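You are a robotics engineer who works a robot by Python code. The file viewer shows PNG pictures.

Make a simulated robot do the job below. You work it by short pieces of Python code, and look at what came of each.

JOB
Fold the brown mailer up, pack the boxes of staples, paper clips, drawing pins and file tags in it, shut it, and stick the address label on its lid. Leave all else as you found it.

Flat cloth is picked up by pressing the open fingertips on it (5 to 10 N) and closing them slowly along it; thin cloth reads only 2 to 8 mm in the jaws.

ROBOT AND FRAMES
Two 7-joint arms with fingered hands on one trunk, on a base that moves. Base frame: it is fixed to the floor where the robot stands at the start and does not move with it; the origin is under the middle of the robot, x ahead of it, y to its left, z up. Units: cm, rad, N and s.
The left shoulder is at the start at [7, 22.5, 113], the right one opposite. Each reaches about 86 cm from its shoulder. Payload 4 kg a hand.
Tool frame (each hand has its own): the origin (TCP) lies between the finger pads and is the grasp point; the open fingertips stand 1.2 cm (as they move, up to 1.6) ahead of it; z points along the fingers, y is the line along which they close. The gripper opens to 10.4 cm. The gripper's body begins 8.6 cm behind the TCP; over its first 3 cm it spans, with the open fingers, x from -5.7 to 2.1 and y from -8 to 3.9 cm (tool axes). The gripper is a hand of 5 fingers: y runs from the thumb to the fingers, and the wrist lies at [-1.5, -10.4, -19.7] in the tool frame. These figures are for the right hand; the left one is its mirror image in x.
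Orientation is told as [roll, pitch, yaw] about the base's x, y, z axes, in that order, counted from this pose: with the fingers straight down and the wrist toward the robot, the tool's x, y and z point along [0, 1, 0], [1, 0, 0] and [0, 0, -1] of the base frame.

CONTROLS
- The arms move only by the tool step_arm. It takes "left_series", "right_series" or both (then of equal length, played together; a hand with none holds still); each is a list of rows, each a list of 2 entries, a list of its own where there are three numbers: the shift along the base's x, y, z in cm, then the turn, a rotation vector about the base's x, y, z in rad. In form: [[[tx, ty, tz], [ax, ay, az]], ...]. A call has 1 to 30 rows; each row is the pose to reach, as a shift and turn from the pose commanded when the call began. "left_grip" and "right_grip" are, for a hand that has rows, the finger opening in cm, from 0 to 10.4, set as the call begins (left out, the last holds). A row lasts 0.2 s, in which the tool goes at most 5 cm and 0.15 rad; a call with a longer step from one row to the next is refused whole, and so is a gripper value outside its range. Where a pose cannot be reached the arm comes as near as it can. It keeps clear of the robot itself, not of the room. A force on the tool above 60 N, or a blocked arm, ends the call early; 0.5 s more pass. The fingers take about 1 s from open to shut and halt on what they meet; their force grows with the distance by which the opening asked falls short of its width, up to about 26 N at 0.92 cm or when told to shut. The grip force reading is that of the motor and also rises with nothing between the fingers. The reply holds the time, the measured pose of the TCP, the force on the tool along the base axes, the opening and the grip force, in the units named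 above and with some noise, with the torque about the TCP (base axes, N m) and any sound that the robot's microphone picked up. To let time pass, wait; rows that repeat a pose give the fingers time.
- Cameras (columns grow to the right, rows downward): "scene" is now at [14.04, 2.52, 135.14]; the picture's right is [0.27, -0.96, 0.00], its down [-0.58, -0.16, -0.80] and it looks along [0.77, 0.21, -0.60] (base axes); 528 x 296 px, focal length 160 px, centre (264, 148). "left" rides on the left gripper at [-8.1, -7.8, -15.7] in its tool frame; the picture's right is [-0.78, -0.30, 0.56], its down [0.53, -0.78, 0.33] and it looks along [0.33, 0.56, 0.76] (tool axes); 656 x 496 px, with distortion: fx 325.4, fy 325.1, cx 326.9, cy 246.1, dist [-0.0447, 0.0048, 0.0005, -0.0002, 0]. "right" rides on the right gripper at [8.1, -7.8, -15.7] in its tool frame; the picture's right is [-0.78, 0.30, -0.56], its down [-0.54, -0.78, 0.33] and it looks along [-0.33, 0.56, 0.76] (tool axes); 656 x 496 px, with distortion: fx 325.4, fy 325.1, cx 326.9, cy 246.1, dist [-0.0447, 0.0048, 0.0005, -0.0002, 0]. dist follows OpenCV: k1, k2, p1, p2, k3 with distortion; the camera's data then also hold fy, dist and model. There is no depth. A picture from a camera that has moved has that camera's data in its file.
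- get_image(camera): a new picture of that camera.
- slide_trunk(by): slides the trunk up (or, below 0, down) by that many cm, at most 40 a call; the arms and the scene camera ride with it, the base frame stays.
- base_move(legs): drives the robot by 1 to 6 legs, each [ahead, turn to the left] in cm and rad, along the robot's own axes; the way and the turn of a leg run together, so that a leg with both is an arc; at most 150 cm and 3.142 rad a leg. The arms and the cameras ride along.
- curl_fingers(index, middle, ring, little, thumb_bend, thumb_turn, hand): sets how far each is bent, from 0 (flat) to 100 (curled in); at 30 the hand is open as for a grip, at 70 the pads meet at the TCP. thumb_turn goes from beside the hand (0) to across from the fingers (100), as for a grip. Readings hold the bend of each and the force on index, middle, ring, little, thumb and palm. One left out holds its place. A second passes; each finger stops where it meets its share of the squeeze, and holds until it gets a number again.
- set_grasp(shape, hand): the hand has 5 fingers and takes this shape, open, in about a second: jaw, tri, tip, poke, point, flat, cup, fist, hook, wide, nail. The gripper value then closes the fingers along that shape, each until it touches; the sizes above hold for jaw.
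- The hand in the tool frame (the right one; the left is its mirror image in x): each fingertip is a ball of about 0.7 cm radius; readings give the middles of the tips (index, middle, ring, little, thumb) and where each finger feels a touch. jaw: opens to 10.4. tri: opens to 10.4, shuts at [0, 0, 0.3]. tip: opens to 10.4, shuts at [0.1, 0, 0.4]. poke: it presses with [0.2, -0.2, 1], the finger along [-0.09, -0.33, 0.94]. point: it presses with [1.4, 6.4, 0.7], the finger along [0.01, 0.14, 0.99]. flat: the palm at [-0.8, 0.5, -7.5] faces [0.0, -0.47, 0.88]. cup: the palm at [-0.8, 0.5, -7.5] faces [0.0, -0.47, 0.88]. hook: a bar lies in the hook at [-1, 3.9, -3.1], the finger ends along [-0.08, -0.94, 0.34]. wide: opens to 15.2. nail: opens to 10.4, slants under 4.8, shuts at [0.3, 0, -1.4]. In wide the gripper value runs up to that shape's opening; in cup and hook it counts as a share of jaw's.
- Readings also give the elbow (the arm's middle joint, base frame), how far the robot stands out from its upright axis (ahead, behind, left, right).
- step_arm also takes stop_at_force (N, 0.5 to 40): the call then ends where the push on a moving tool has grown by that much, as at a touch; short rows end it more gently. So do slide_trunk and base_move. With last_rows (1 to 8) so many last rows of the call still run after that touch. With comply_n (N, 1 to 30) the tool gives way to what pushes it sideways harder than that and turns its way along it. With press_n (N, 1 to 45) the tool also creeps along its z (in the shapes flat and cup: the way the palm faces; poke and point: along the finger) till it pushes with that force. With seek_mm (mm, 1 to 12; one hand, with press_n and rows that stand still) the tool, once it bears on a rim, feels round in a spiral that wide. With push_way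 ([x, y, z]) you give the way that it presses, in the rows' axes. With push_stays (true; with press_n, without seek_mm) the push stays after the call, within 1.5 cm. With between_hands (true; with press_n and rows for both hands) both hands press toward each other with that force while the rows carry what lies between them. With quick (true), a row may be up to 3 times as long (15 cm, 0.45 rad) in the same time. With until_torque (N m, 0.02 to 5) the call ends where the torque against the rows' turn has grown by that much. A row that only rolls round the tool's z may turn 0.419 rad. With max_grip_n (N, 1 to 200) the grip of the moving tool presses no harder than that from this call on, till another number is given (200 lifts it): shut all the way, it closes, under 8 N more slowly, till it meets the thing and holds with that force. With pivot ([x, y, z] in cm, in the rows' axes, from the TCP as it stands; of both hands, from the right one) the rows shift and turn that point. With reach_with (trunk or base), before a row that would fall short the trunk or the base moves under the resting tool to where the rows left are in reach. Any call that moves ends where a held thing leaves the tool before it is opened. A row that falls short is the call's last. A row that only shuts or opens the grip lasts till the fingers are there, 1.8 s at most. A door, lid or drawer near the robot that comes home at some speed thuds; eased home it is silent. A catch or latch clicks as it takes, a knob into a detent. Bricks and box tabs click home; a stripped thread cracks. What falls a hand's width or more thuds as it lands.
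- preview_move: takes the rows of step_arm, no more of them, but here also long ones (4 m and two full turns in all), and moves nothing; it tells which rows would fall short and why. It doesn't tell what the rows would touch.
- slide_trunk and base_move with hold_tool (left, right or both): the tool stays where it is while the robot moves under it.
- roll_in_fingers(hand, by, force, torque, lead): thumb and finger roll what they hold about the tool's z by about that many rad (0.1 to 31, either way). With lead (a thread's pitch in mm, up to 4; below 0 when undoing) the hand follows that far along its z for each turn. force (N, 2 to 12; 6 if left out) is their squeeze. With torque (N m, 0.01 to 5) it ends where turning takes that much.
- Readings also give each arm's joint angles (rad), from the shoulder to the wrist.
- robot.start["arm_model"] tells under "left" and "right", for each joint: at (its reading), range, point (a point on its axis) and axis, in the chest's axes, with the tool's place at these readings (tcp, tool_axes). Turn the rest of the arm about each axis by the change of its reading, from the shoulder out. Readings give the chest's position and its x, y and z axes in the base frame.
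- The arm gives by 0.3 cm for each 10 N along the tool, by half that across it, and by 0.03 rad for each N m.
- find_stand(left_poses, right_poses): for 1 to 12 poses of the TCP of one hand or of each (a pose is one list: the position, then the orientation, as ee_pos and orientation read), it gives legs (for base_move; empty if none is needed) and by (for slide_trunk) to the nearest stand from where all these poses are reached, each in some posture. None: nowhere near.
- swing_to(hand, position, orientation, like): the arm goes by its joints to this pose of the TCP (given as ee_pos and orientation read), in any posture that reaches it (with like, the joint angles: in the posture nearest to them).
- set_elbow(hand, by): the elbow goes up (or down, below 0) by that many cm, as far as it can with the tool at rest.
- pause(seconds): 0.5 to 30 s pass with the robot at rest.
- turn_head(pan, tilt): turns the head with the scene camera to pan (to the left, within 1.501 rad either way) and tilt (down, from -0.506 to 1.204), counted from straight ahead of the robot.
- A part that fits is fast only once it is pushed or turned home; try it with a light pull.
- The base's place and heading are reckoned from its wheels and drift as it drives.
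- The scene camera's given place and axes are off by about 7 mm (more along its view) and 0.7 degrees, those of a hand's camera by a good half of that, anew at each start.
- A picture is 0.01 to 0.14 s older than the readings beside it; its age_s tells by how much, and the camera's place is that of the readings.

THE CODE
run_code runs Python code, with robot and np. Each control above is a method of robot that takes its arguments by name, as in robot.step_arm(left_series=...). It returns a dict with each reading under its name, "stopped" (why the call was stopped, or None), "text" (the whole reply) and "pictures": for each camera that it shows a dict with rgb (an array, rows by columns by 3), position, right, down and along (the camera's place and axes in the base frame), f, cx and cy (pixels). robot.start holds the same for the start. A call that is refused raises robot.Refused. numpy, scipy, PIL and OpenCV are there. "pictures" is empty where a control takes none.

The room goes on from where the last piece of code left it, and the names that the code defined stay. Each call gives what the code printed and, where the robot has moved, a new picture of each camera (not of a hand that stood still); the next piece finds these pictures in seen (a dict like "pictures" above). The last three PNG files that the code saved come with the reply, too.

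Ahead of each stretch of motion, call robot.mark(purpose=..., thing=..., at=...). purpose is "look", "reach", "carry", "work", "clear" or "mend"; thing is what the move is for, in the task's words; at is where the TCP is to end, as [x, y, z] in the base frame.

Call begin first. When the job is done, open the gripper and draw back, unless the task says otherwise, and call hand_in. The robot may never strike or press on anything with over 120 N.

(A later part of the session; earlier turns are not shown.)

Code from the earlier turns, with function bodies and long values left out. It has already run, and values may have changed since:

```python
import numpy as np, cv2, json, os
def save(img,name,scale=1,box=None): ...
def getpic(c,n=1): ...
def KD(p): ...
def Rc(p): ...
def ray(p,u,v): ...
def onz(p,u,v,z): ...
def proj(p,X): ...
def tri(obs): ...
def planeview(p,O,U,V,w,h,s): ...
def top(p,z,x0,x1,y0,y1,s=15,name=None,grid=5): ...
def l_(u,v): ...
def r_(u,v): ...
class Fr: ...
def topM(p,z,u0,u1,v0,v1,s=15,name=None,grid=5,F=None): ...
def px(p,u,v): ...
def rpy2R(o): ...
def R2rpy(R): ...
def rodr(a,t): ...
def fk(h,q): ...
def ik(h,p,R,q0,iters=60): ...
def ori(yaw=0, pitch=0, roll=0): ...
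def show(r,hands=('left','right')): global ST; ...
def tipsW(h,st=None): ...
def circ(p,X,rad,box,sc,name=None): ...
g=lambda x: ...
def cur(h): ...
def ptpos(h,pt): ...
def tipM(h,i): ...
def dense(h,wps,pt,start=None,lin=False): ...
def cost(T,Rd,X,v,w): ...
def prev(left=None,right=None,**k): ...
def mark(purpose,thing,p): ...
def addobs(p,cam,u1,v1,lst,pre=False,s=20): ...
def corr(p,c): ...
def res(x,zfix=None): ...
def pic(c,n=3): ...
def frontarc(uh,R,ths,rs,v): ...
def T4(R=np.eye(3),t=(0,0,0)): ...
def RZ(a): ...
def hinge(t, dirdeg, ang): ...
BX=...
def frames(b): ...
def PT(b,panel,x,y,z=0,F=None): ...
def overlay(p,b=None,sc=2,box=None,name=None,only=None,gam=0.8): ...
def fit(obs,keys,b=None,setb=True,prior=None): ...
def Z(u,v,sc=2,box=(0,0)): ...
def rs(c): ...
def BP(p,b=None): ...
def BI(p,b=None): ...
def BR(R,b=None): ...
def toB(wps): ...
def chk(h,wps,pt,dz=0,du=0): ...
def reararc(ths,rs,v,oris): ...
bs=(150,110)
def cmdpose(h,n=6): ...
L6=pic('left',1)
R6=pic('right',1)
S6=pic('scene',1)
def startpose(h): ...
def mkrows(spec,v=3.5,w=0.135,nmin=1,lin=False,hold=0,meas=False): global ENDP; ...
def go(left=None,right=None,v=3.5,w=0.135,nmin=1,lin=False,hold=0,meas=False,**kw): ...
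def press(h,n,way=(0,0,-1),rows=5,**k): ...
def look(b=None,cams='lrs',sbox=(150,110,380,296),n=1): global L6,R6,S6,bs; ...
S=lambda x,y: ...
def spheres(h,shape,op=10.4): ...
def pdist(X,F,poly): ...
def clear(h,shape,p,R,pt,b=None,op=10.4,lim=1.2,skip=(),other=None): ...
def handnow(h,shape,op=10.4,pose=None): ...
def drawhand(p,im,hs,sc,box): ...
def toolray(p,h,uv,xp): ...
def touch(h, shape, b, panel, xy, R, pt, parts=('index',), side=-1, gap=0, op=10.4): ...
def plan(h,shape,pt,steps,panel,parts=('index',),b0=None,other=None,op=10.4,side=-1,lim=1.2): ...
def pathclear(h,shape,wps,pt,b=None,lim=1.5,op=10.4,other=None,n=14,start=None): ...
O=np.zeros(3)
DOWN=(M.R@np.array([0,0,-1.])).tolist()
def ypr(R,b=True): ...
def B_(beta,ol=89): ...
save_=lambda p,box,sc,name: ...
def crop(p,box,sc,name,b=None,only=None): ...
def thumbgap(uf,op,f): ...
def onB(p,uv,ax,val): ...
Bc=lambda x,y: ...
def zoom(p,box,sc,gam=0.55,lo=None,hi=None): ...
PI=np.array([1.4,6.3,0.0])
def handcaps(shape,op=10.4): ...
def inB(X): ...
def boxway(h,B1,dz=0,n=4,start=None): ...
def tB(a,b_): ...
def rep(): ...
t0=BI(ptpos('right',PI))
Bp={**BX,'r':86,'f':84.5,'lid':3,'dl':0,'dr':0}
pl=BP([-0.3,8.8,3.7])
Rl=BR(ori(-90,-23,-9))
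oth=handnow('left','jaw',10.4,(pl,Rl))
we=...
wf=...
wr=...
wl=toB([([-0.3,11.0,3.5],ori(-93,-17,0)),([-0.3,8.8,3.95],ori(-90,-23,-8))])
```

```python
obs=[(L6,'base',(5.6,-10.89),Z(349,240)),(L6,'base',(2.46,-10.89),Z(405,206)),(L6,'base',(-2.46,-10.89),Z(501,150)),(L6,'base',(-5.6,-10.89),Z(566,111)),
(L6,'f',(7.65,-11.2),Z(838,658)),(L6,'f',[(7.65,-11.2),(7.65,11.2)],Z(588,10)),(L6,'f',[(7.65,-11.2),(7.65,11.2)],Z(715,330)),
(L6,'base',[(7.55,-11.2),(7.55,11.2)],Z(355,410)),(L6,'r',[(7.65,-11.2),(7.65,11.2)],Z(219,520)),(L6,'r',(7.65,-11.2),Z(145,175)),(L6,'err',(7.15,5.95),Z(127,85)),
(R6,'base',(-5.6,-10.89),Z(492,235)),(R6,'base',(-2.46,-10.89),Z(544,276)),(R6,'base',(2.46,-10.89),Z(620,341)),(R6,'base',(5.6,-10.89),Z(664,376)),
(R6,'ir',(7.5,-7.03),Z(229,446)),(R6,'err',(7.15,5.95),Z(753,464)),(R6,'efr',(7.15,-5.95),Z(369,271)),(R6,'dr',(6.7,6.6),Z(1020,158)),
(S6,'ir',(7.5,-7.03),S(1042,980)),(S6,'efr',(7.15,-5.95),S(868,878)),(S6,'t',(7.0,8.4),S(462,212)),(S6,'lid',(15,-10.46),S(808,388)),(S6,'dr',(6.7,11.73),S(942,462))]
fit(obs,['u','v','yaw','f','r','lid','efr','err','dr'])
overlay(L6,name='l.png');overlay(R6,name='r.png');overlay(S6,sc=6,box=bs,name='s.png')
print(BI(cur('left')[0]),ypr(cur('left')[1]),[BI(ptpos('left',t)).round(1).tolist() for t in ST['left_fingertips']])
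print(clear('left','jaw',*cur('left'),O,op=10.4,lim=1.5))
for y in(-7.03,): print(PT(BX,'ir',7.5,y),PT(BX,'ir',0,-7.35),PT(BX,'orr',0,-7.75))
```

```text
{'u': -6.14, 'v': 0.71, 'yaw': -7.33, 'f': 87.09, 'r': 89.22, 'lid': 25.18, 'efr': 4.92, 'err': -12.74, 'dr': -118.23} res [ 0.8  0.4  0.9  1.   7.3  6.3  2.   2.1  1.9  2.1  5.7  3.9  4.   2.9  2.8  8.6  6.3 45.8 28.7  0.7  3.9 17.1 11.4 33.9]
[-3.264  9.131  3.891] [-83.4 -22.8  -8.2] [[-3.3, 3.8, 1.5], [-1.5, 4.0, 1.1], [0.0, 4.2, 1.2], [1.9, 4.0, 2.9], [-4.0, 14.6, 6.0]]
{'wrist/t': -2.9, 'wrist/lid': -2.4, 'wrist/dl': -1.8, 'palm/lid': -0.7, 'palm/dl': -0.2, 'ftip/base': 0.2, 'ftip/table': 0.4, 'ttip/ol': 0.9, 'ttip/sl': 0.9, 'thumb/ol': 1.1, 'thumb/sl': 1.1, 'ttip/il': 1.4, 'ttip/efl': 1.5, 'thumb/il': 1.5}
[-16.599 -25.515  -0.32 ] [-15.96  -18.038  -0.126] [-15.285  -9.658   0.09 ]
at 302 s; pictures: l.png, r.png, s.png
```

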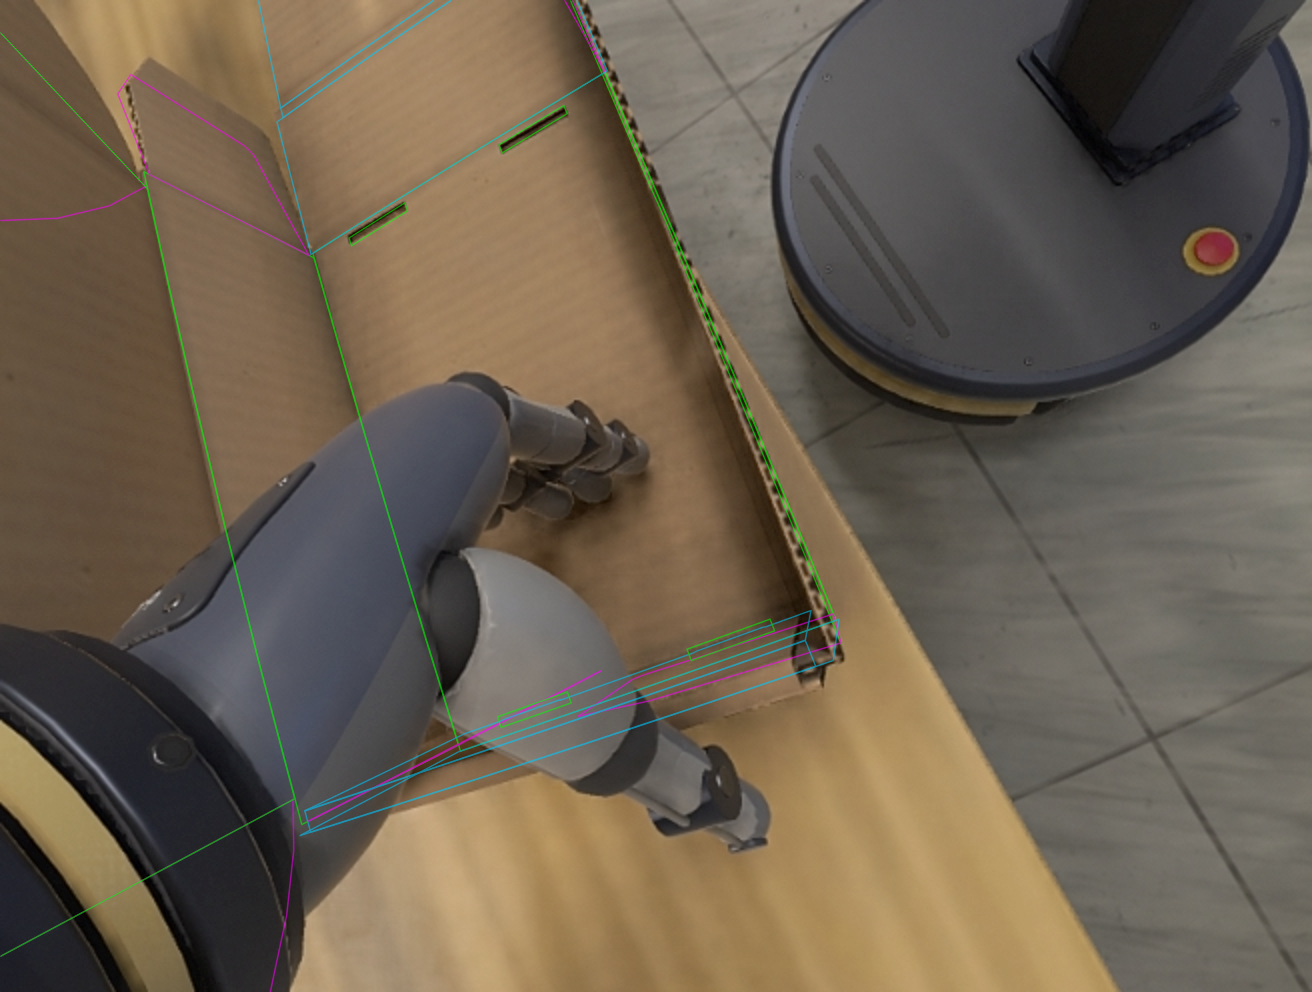

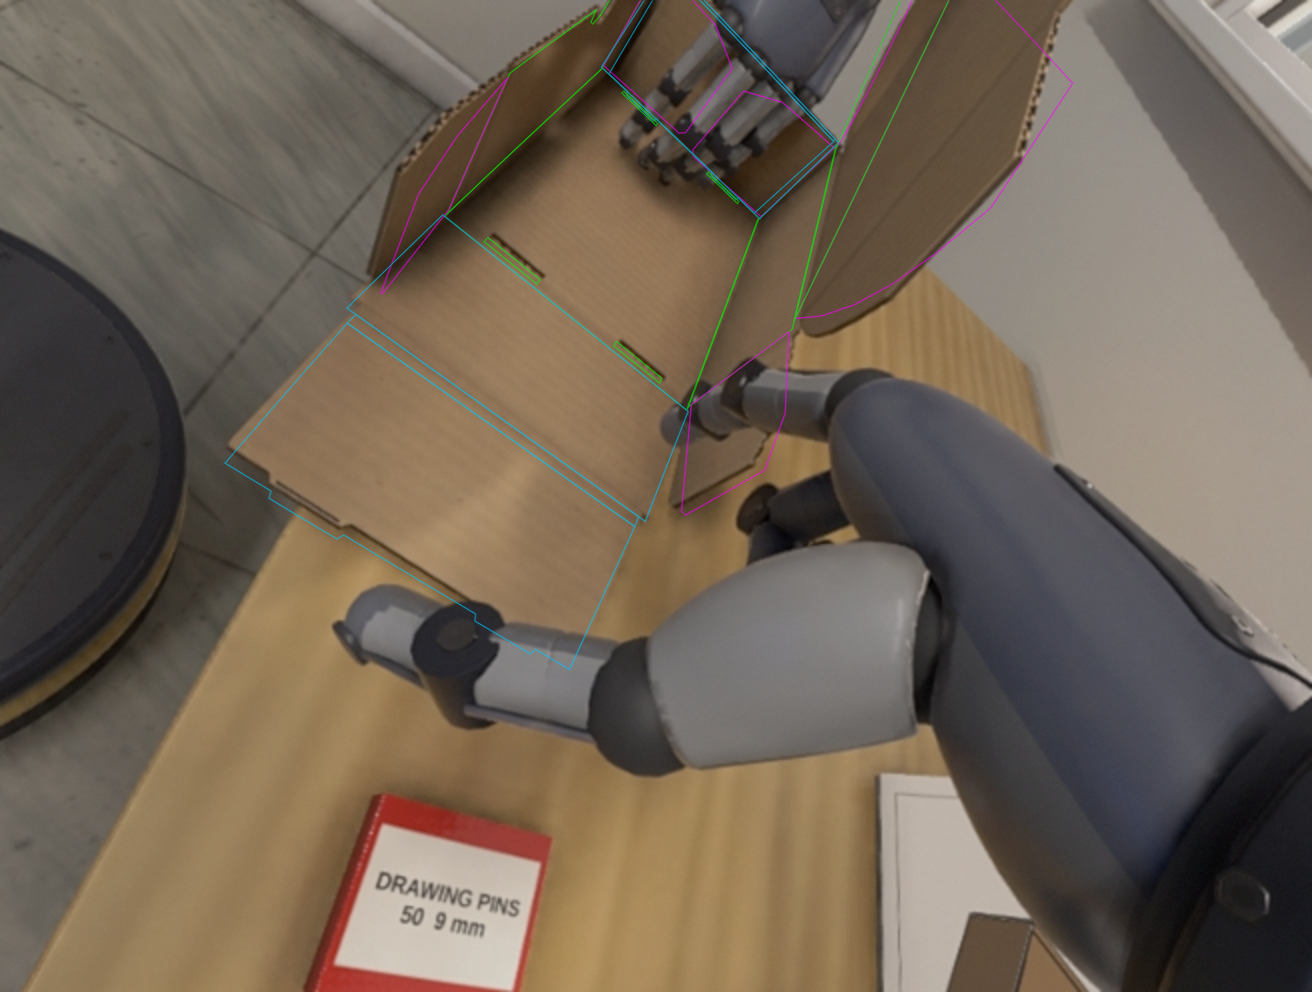

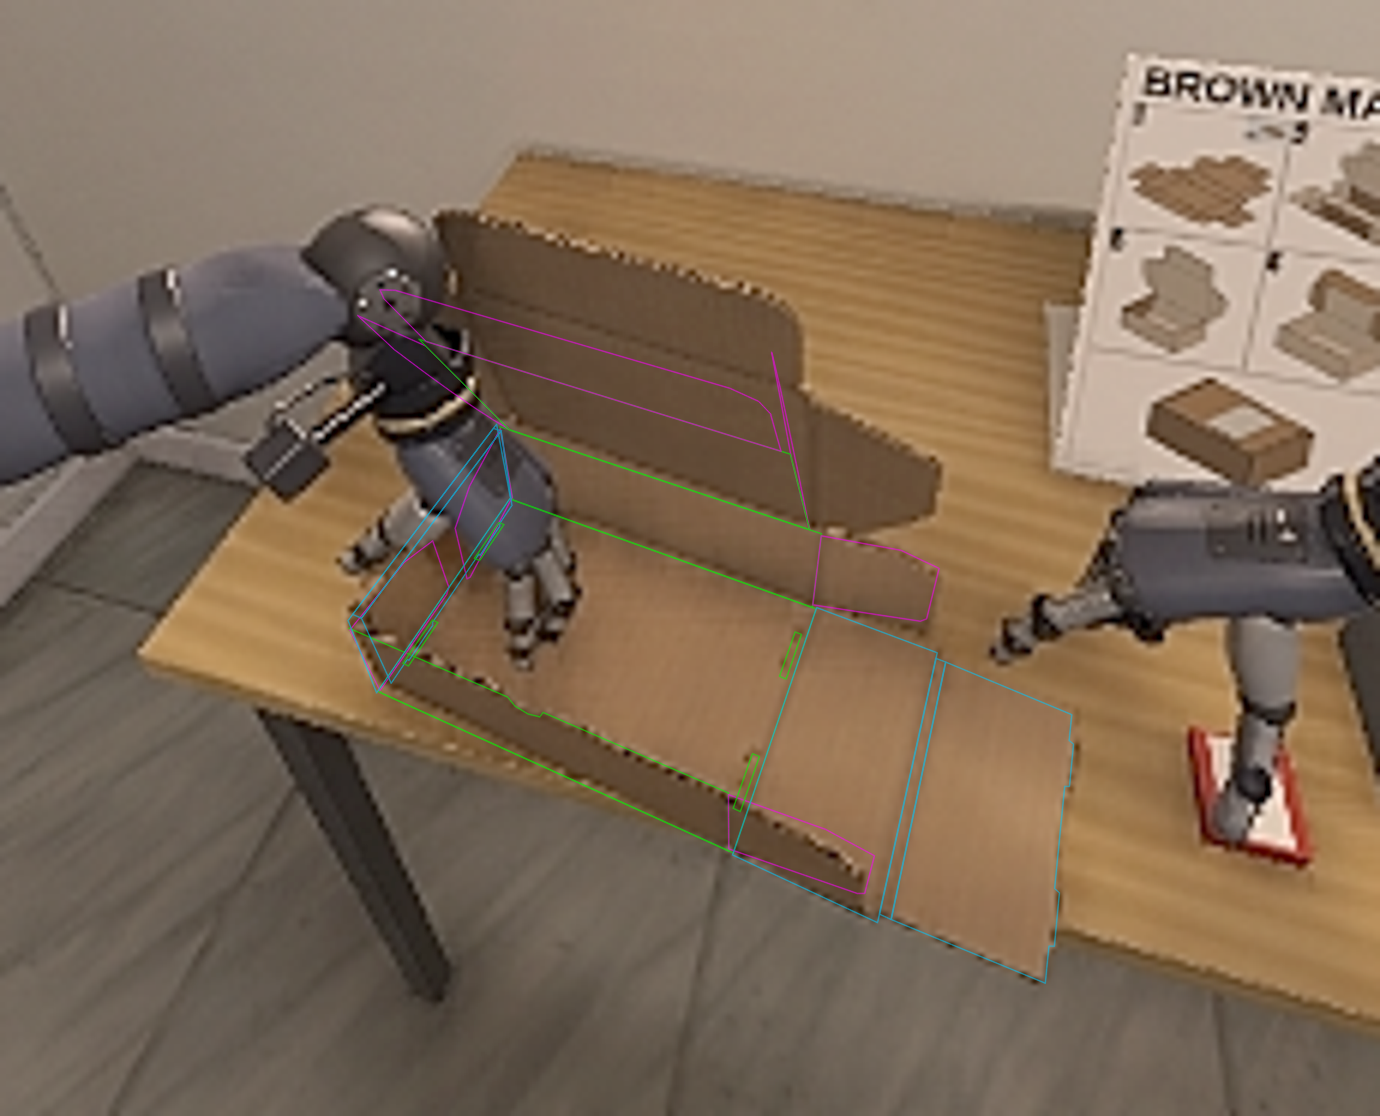

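```python
BX.update(dr=0,lid=13,orr=1,err=-5,efr=0)
obs[17]=(R6,'efr',(7.15,-5.95),Z(398,172))
obs+=[(R6,'efr',(7.0,-0.4),Z(370,274)),(R6,'err',(7.0,0.4),Z(674,503)),(L6,'err',(7.0,0.4),Z(151,58))]
fit(obs,['u','v','yaw','f','r','lid','efr','err','dr','orr'])
overlay(L6,name='l.png');overlay(R6,name='r.png');overlay(S6,sc=6,box=bs,name='s.png')
print(BI(cur('left')[0]),ypr(cur('left')[1]),[BI(ptpos('left',t)).round(1).tolist() for t in ST['left_fingertips']])
print(clear('left','jaw',*cur('left'),O,op=10.4,lim=1.5))
print(PT(BX,'ir',7.5,-7.03),PT(BX,'ir',0,-7.35),PT(BX,'orr',0,-7.75))
```

```text
{'u': -5.53, 'v': 0.57, 'yaw': -9.49, 'f': 81.16, 'r': 94.15, 'lid': 20.53, 'efr': 1.51, 'err': -15.8, 'dr': -116.37, 'orr': 0.54} res [ 2.2  2.   2.6  2.9  1.8  1.6  1.   2.8  1.7  9.5 11.1  2.9  4.   3.5  4.9  5.1  5.5  2.7 29.8  1.   0.8 16.7 12.9 32.2  4.9 10.8 63.3]
[-4.227  9.04   3.891] [-81.3 -22.8  -8.2] [[-4.1, 3.7, 1.5], [-2.3, 4.0, 1.1], [-0.7, 4.2, 1.2], [1.1, 4.1, 2.9], [-5.1, 14.5, 6.0]]
{'wrist/t': -2.8, 'wrist/lid': -2.1, 'wrist/dl': -1.5, 'palm/lid': -0.5, 'palm/dl': -0.1, 'ftip/base': 0.2, 'ftip/table': 0.4, 'ttip/ol': 0.8, 'ttip/sl': 0.8, 'thumb/ol': 1.0, 'thumb/sl': 1.0, 'ttip/efl': 1.2, 'thumb/efl': 1.3, 'ttip/il': 1.4, 'thumb/il': 1.4}
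[-16.974 -25.247   0.24 ] [-16.053 -17.797   0.169] [-15.063  -9.446   0.09 ]
at 302 s; pictures: l.png, r.png, s.png
```

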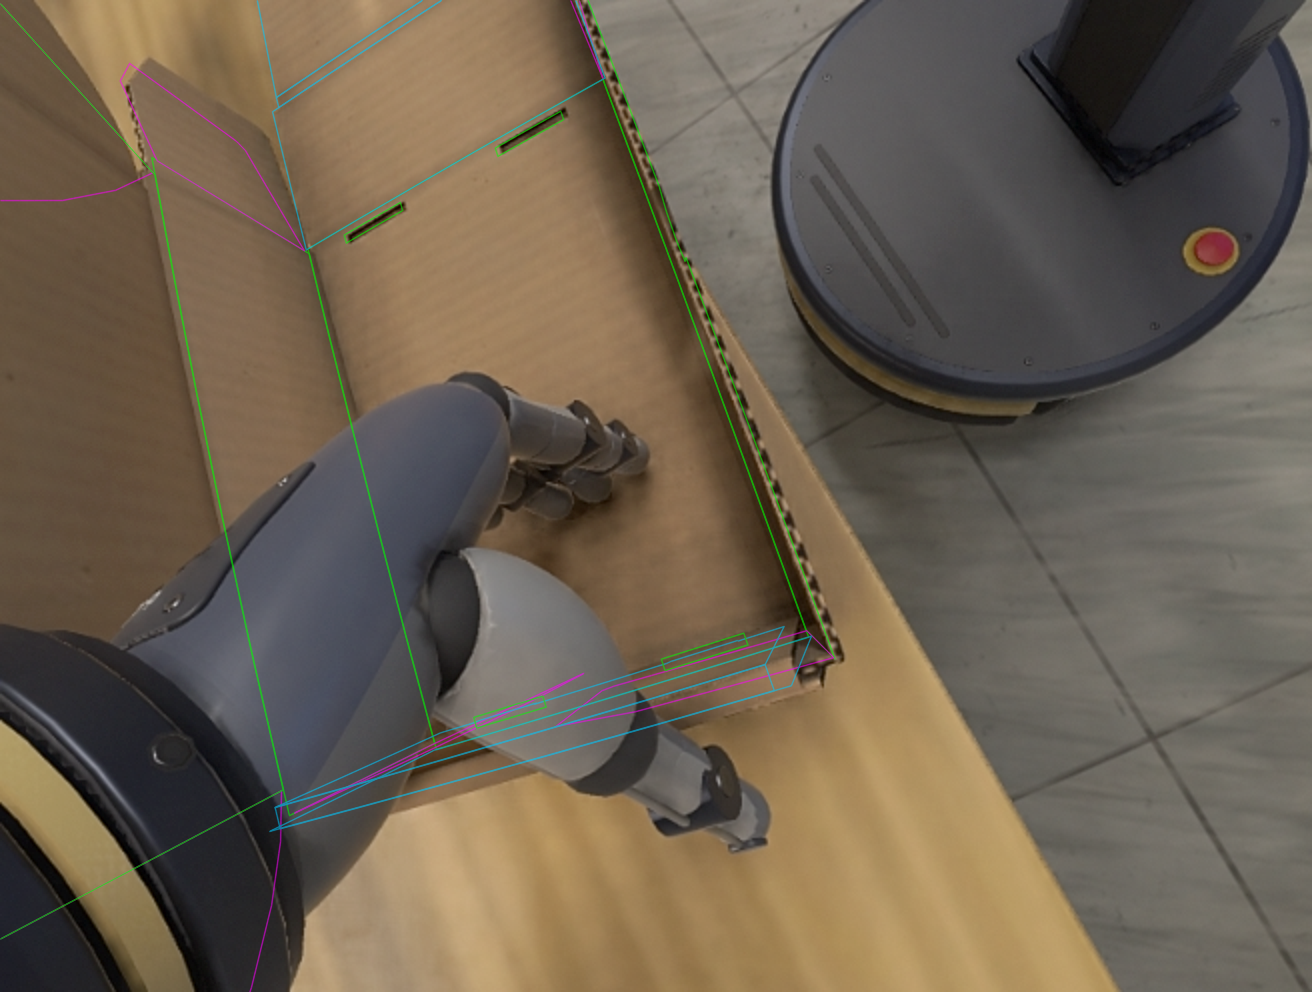

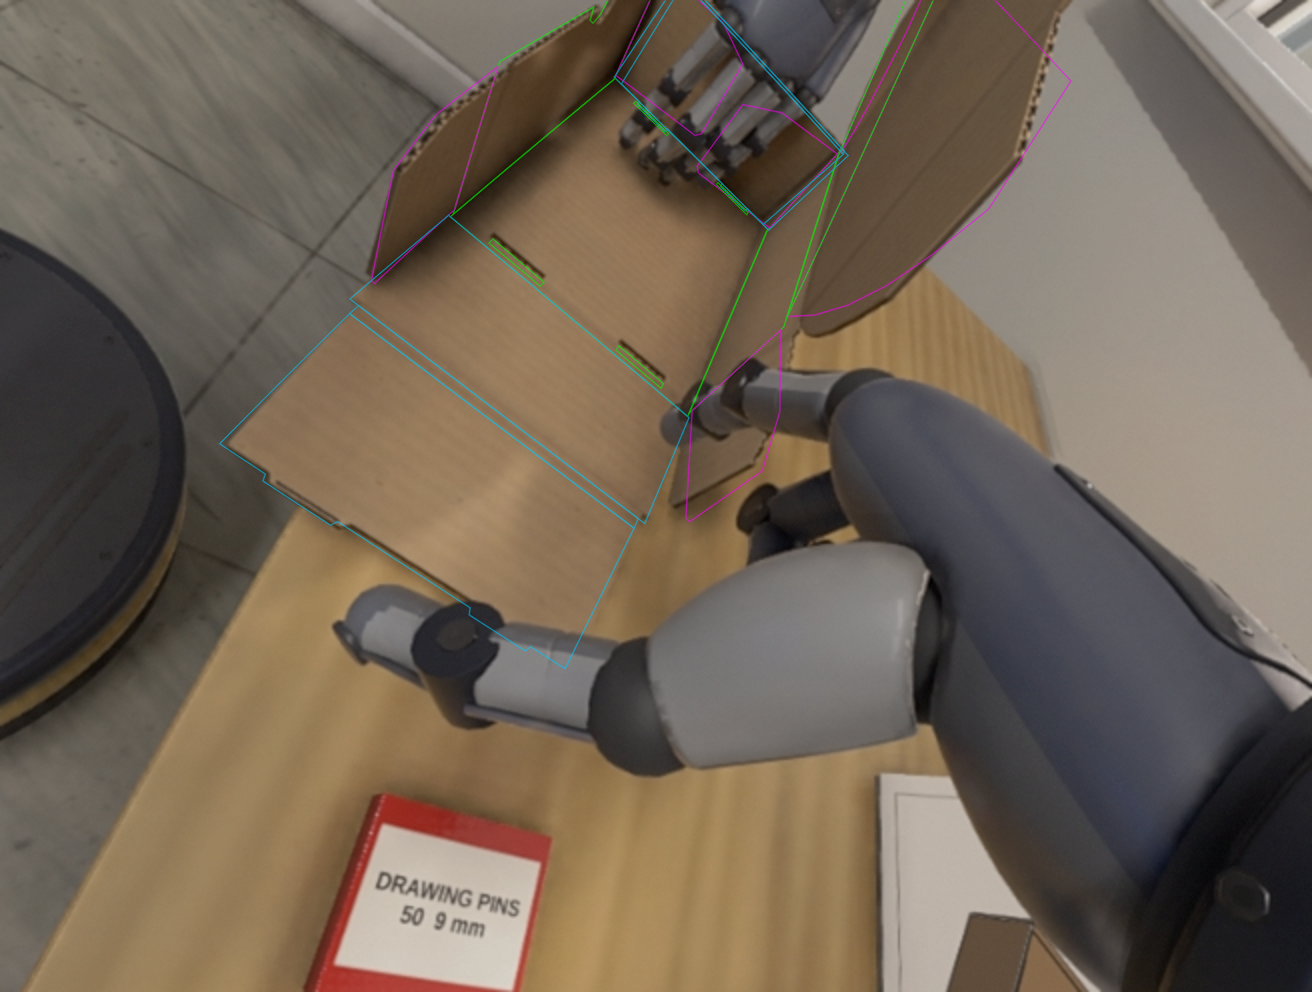

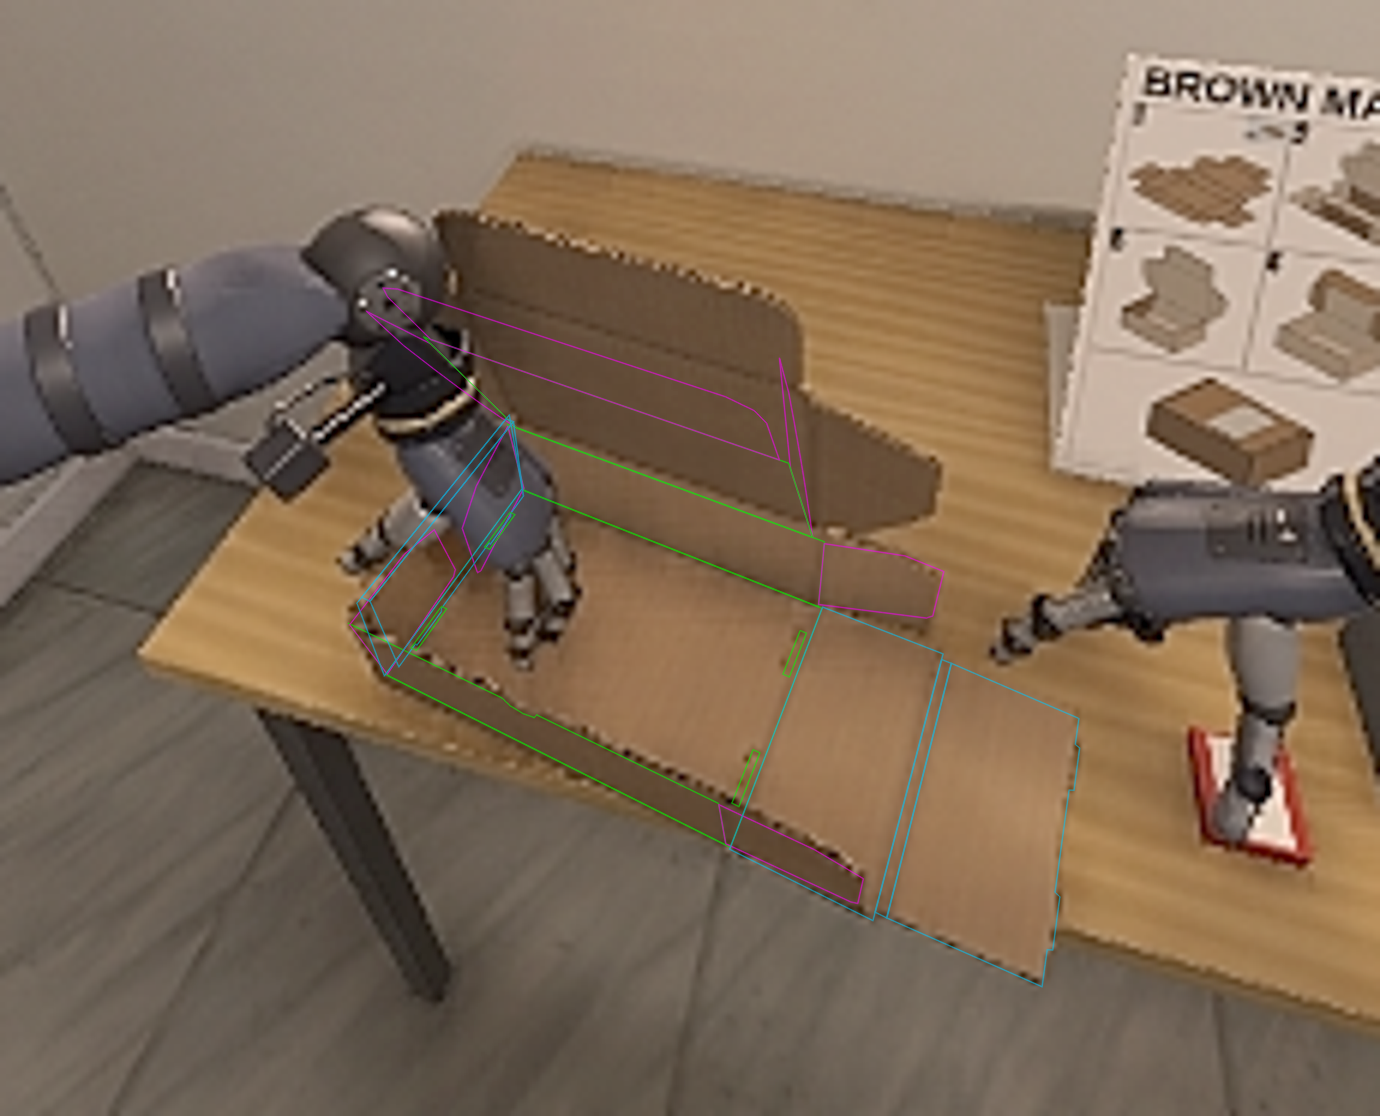

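```python
BX.update(dr=0,lid=13,orr=1,err=-5,efr=0,f=85,r=88)
obs[18]=(R6,'dr',(6.7,11.73),Z(1020,158));obs[10]=(L6,'err',(4.75,7.15),Z(127,85));obs[-1]=(L6,'err',(7.15,5.95),Z(151,58))
fit(obs,['u','v','yaw','f','r','lid','efr','err','dr','orr'])
overlay(R6,name='r.png');overlay(S6,sc=6,box=bs,name='s.png')
print(BI(cur('left')[0]),ypr(cur('left')[1]),[BI(ptpos('left',t)).round(1).tolist() for t in ST['left_fingertips']])
print(clear('left','jaw',*cur('left'),O,op=10.4,lim=1.5))
print(PT(BX,'ir',7.5,-7.03),PT(BX,'ir',0,-7.35),PT(BX,'orr',0,-7.75))
```

```text
{'u': -5.87, 'v': 0.87, 'yaw': -8.34, 'f': 84.48, 'r': 90.12, 'lid': 11.04, 'efr': -0.29, 'err': -7.29, 'dr': -2.76, 'orr': 0.33} res [1.8 2.  1.8 2.3 2.6 2.  0.9 0.3 0.  1.8 0.6 1.8 2.4 1.9 2.2 1.7 2.9 0.8 4.3 0.5 1.1 2.5 0.5 0.2 2.8 2.5 3.8]
[-3.663  8.876  3.891] [-82.4 -22.8  -8.2] [[-3.6, 3.5, 1.5], [-1.9, 3.8, 1.1], [-0.3, 4.0, 1.2], [1.6, 3.8, 2.9], [-4.5, 14.4, 6.0]]
{'wrist/t': 0.1, 'ftip/base': 0.2, 'ftip/table': 0.4, 'ttip/ol': 0.7, 'ttip/sl': 0.7, 'wrist/lid': 1.0, 'thumb/ol': 1.0, 'thumb/sl': 1.0, 'ttip/efl': 1.2, 'ttip/il': 1.2, 'wrist/dl': 1.3, 'thumb/il': 1.3, 'thumb/efl': 1.4}
[-16.797 -25.172   0.182] [-16.025 -17.705   0.139] [-15.202  -9.336   0.09 ]
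at 302 s; pictures: r.png, s.png
```

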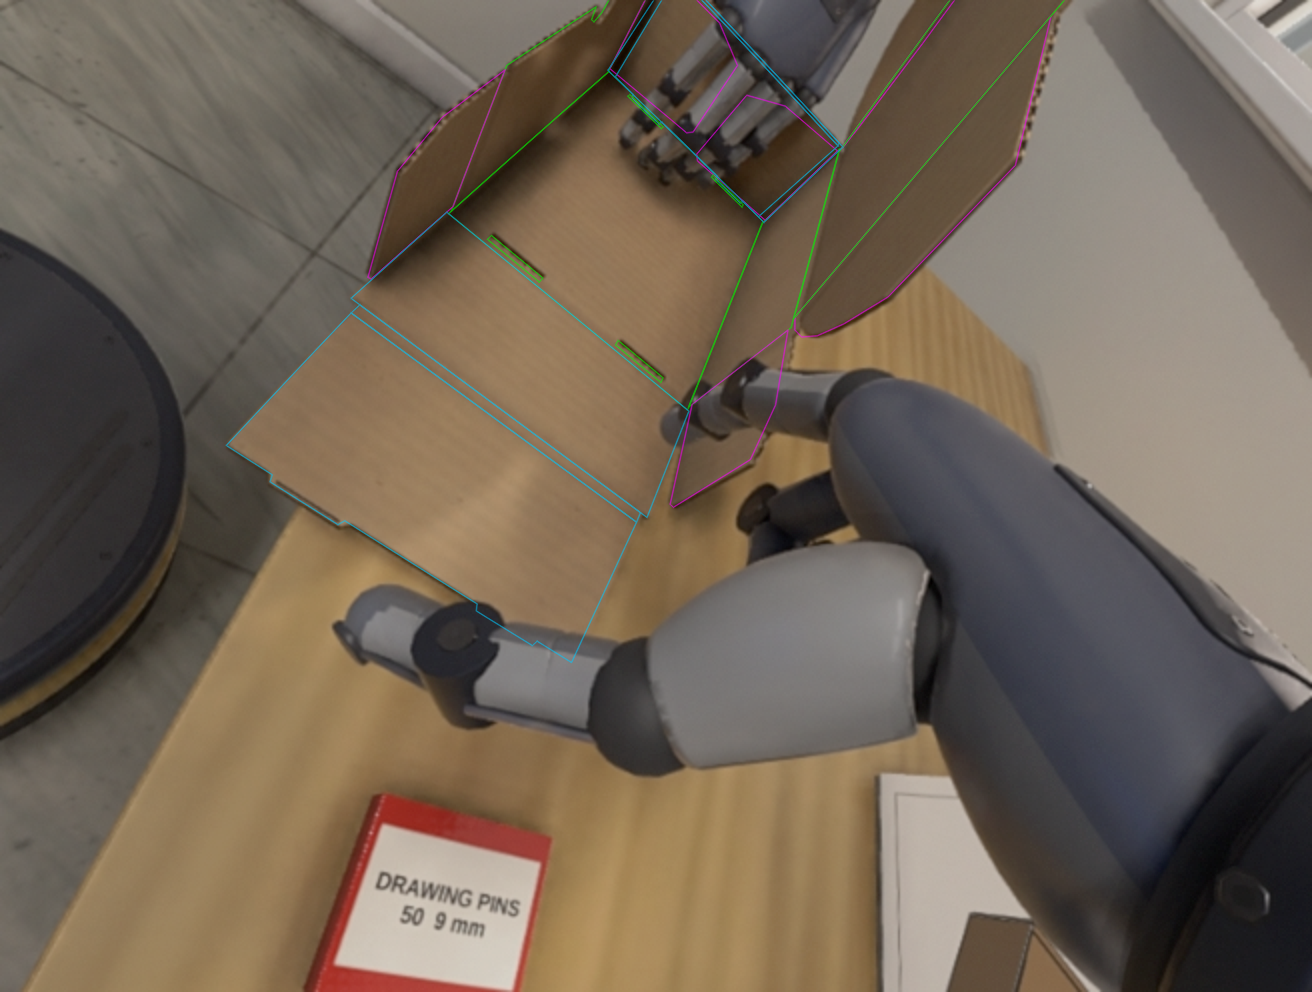

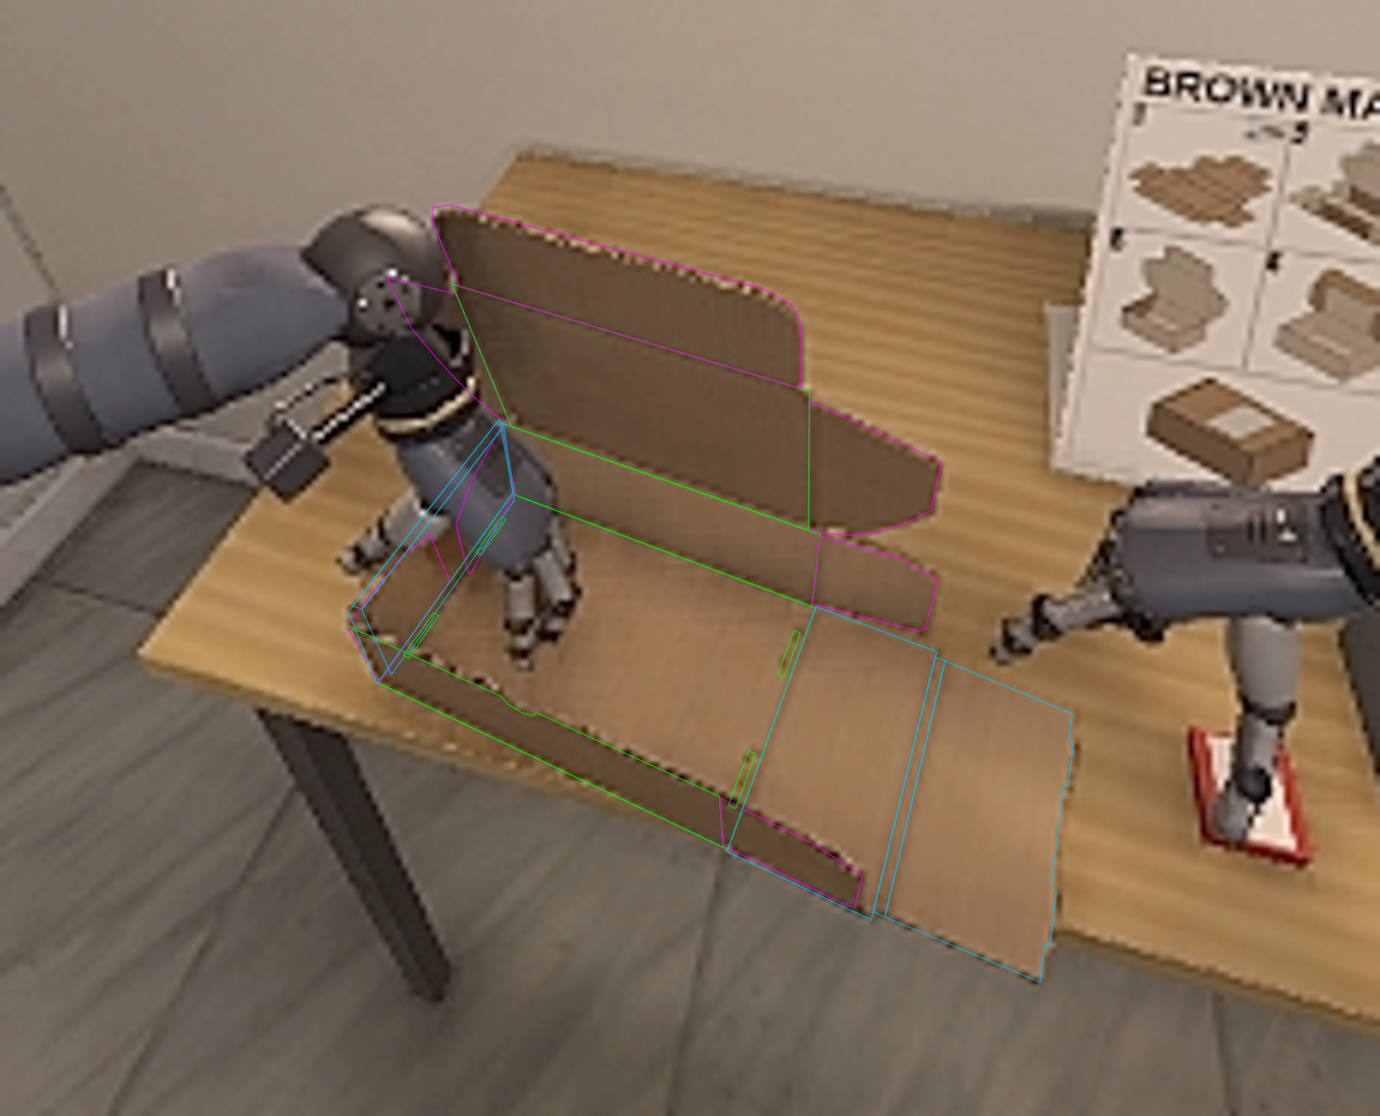

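```python
mark('work','mailer floor, held down; lid set upright',cur('left')[0])
r=press('left',15,rows=5)
if not r['stopped']:
    tipL=np.array(ST['left_fingertips'][1])+[0.6,0,0];pL,RL=cur('left');pt=pL+RL@tipL;y_,p_,r_=ypr(RL)
    wl=[(pt,BR(ori(y_,p_,r_-12))),(pt,BR(ori(y_,p_,r_-1)))]
    r=go(left=(wl,tipL),meas=True,w=0.06,lin=True,press_n=16,push_way=DOWN,push_stays=True)
if not r['stopped']:
    r=show(robot.set_grasp(shape='point',hand='right'))
print(ST['right_fingertips'],[BI(ptpos('left',t)).round(1).tolist() for t in ST['left_fingertips']])
look(BX,'rs')
```

```text
t 303.8 stopped: None
  left M [-7.99 10.14  3.65] F [ 0.1  2.  17.3] w 10.32 ff [0.0, 15.0, 0.1, 0.0, 2.3, 0.0]
  right M [ -4.71 -28.34   7.87] F [ 0.  -0.4  0. ] w 10.11 ff [0.1, 0.0, 0.0, 0.0, 0.0, 0.1]
  > left joints allow a turn about the tool's z of: [2.618, -1.92]
t 305.9 stopped: None
  left M [-8.05 10.04  3.75] F [ 0.8  1.8 14.3] w 9.86 ff [0.0, 14.6, 0.1, 0.0, 0.5, 0.0]
  right M [ -4.69 -28.32   7.89] F [-0.4  0.8  0.2] w 10.11 ff [0.0, 0.0, 0.0, 0.1, 0.0, 0.0]
  > left joints allow a turn about the tool's z of: [2.618, -1.92]
t 306.8 stopped: None
  left M [-8.08 10.02  3.73] F [ 0.1  1.  15.4] w 9.77 ff [0.0, 15.5, 0.0, 0.0, 0.0, 0.0]
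  right M [ -4.7  -28.34   7.89] F [1.3 0.5 0.6] w 9.6 ff [0.1, 0.2, 0.1, 0.0, 0.1, 0.0]
[[1.45, 6.32, -0.03], [-0.97, -0.63, -5.59], [-2.44, -0.91, -6.19], [-3.69, -1.03, -6.58], [1.89, 2.99, -2.54]] [[-3.4, 3.3, 1.4], [-1.7, 3.6, 0.9], [-0.1, 3.8, 1.1], [1.8, 3.7, 2.9], [-4.5, 14.3, 5.7]]
at 307 s; pictures: scene, right, r.png, s.png
```

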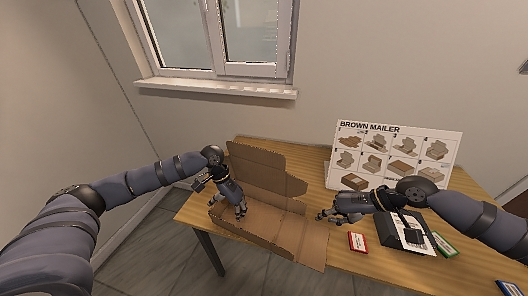

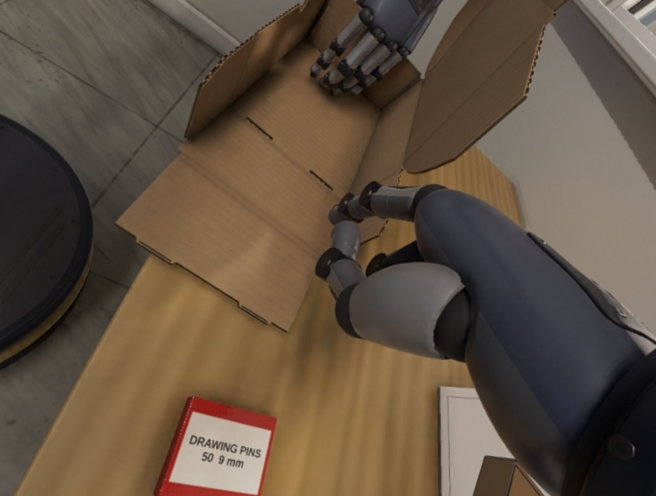

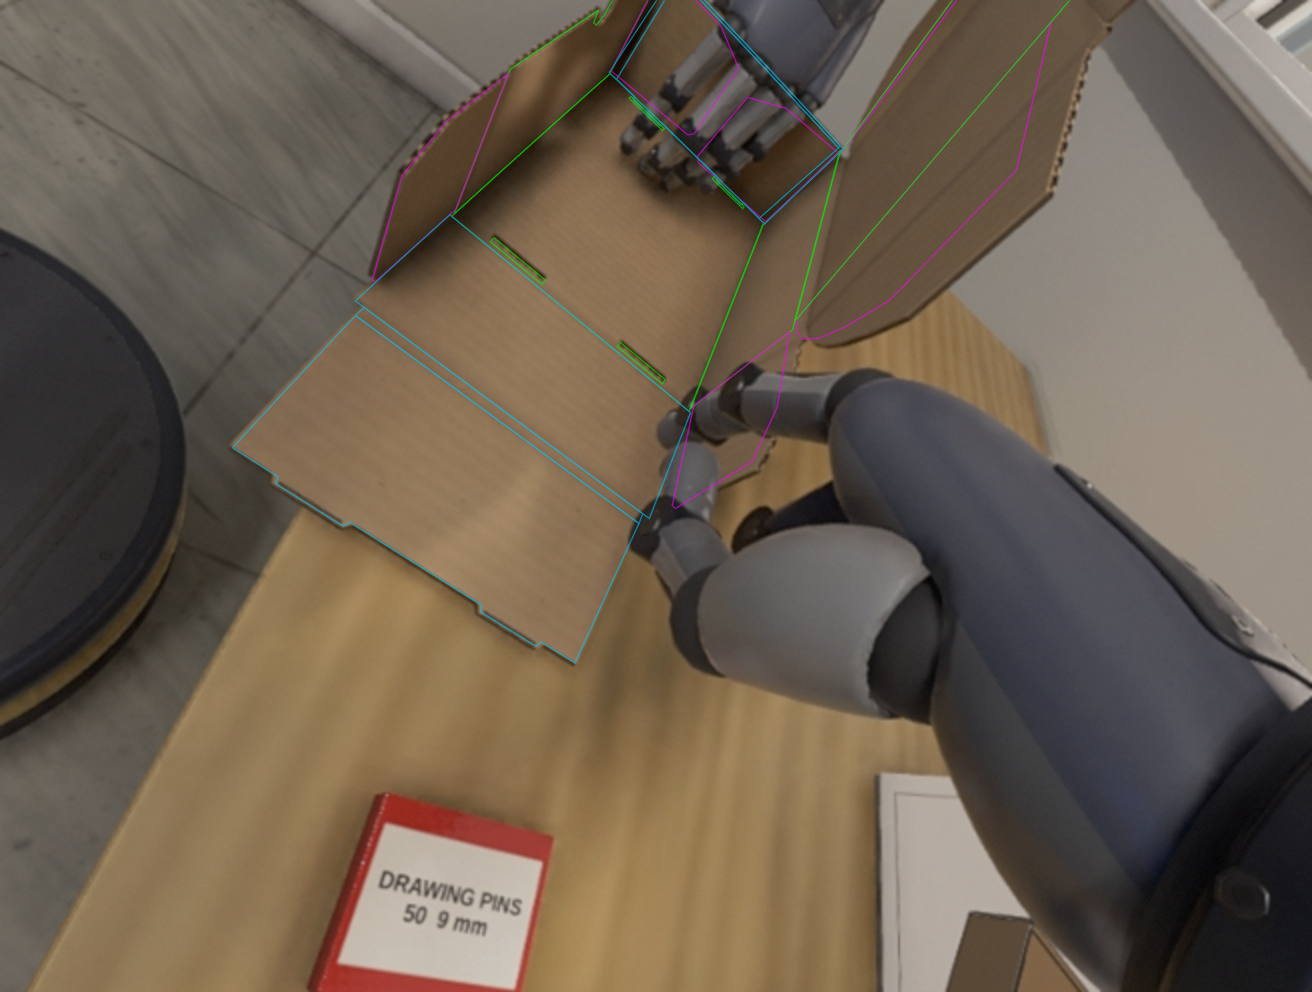

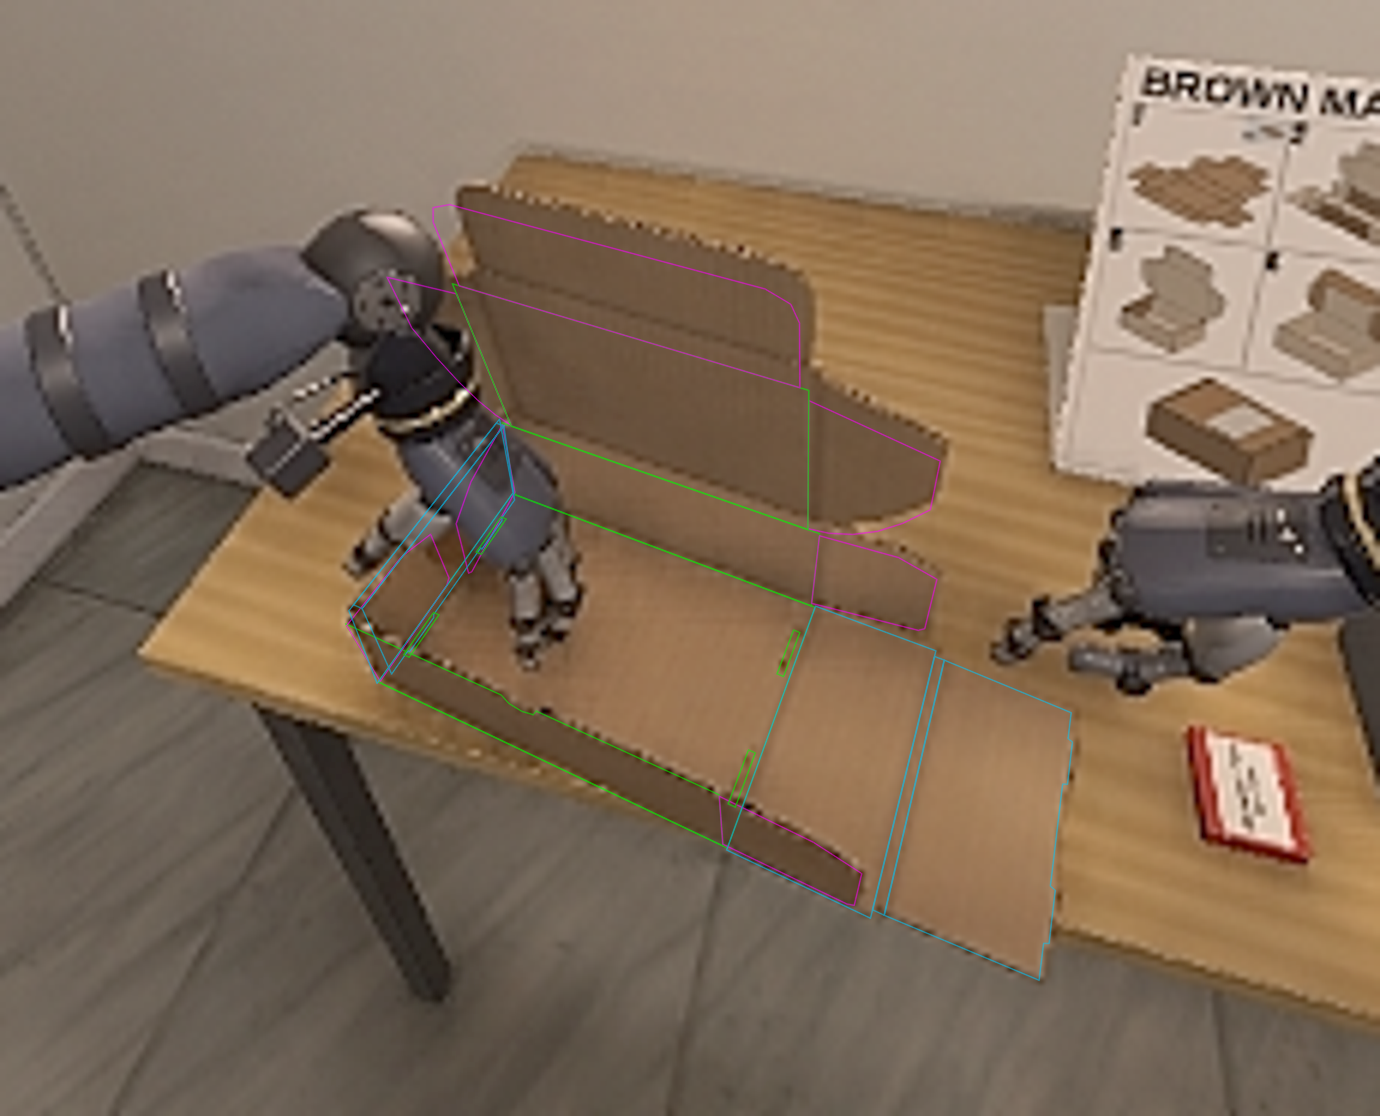

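```python
obs=[(R6,'dr',(6.7,11.73),Z(1053,192)),(R6,'err',(7.15,5.95),Z(758,470)),(R6,'r',(7.65,-11.2),Z(800,340)),(S6,'t',(7.0,8.4),S(485,187)),(S6,'lid',(15,-10.46),S(820,368)),(S6,'dr',(6.7,11.73),S(948,440)),(R6,'r',(7.65,11.2),Z(846,152))]
fit(obs,['r','lid','dr','err'])
print(PT(BX,'lid',8.3,-10.46), BI(PT(BX,'lid',8.3,-10.46)), BI(PT(BX,'dr',1,8.3)))
oth=handnow('left','jaw',10.4)
we=plan('right','point0',PI,[({'err':-7},(5.4,4.6),(95,8,0),0.8),({'err':20},(5.4,4.6),(90,8,0)),({'err':55},(5.4,4.6),(75,8,0)),({'err':90},(5.4,4.6),(62,6,0)),({'err':125},(5.4,4.6),(52,4,0)),({'err':160,'r':86},(5.4,4.6),(47,2,0))],'err',other=oth)
ap=toB([([9.2,-21.8,7.3],ori(95,8,0))])
chk('right',ap+we,PI);pathclear('right','point0',ap+we[:1],PI,other=oth)
```

```text
{'r': 86.77, 'lid': 10.52, 'dr': -3.18, 'err': -8.55} res [5.8 1.1 2.3 2.7 0.4 0.5 1.9]
[ -0.437 -10.5    15.961] [  7.028 -10.46   15.961] [  7.083 -11.458  15.968]
{'err': -7} [ 10.3 -16.4   4.6] {'index/err': 0.8}
{'err': 20} [  6.8 -16.5   4.7] {'index/err': -0.0}
{'err': 55} [  4.  -15.    4.9] {'index/err': -0.0}
{'err': 90} [  2.5 -12.    5. ] {'index/err': -0.0}
{'err': 125} [ 3.  -8.8  5. ] {'index/err': -0.0}
{'err': 160, 'r': 86} [ 5.4 -6.4  4.9] {'index/err': -0.0, 'palm/dr': 0.3, 'fist/dr': 0.4}
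['d47 m0.87', 'd49 m0.99', 'd44 m0.76', 'd37 m0.48', 'd34 m0.35', 'd34 m0.38', 'd37 m0.49']
clearance {'index/err': (0.6, 0.78), 'thumb/err': (1.3, 1.0)}
at 307 s; pictures: none, as the robot has not moved
```

```python
mark('work','right rear ear of the mailer',we[-1][0]-we[-1][1]@PI)
r=go(right=(ap+we,PI),v=2.2,hold=2)
print(BI(ptpos('right',ST['right_fingertips'][0])).round(1),[None if t is None else BI(ptpos('right',t)).round(1).tolist() for t in ST['right_touch']])
BX.update(err=158)
look(BX,'lr')
```

```text
t 311.7 stopped: None
  left M [-8.06  9.99  3.74] F [ 0.8 -0.3 17.9] w 9.76 ff [0.0, 17.1, 0.1, 0.0, 0.3, 0.1]
  right M [ -5.45 -11.31   4.73] F [-1.3  0.5  0.6] w 9.6 ff [0.7, 0.1, 0.0, 0.6, 0.1, 0.0]
  > right joints allow a turn about the tool's z of: [2.094, -3.665]
[ 5.5 -6.5  5. ] [[6.2, -6.3, 4.5], None, None, [7.5, -14.1, 13.1], None]
at 312 s; pictures: scene, right, l.png, r.png
```

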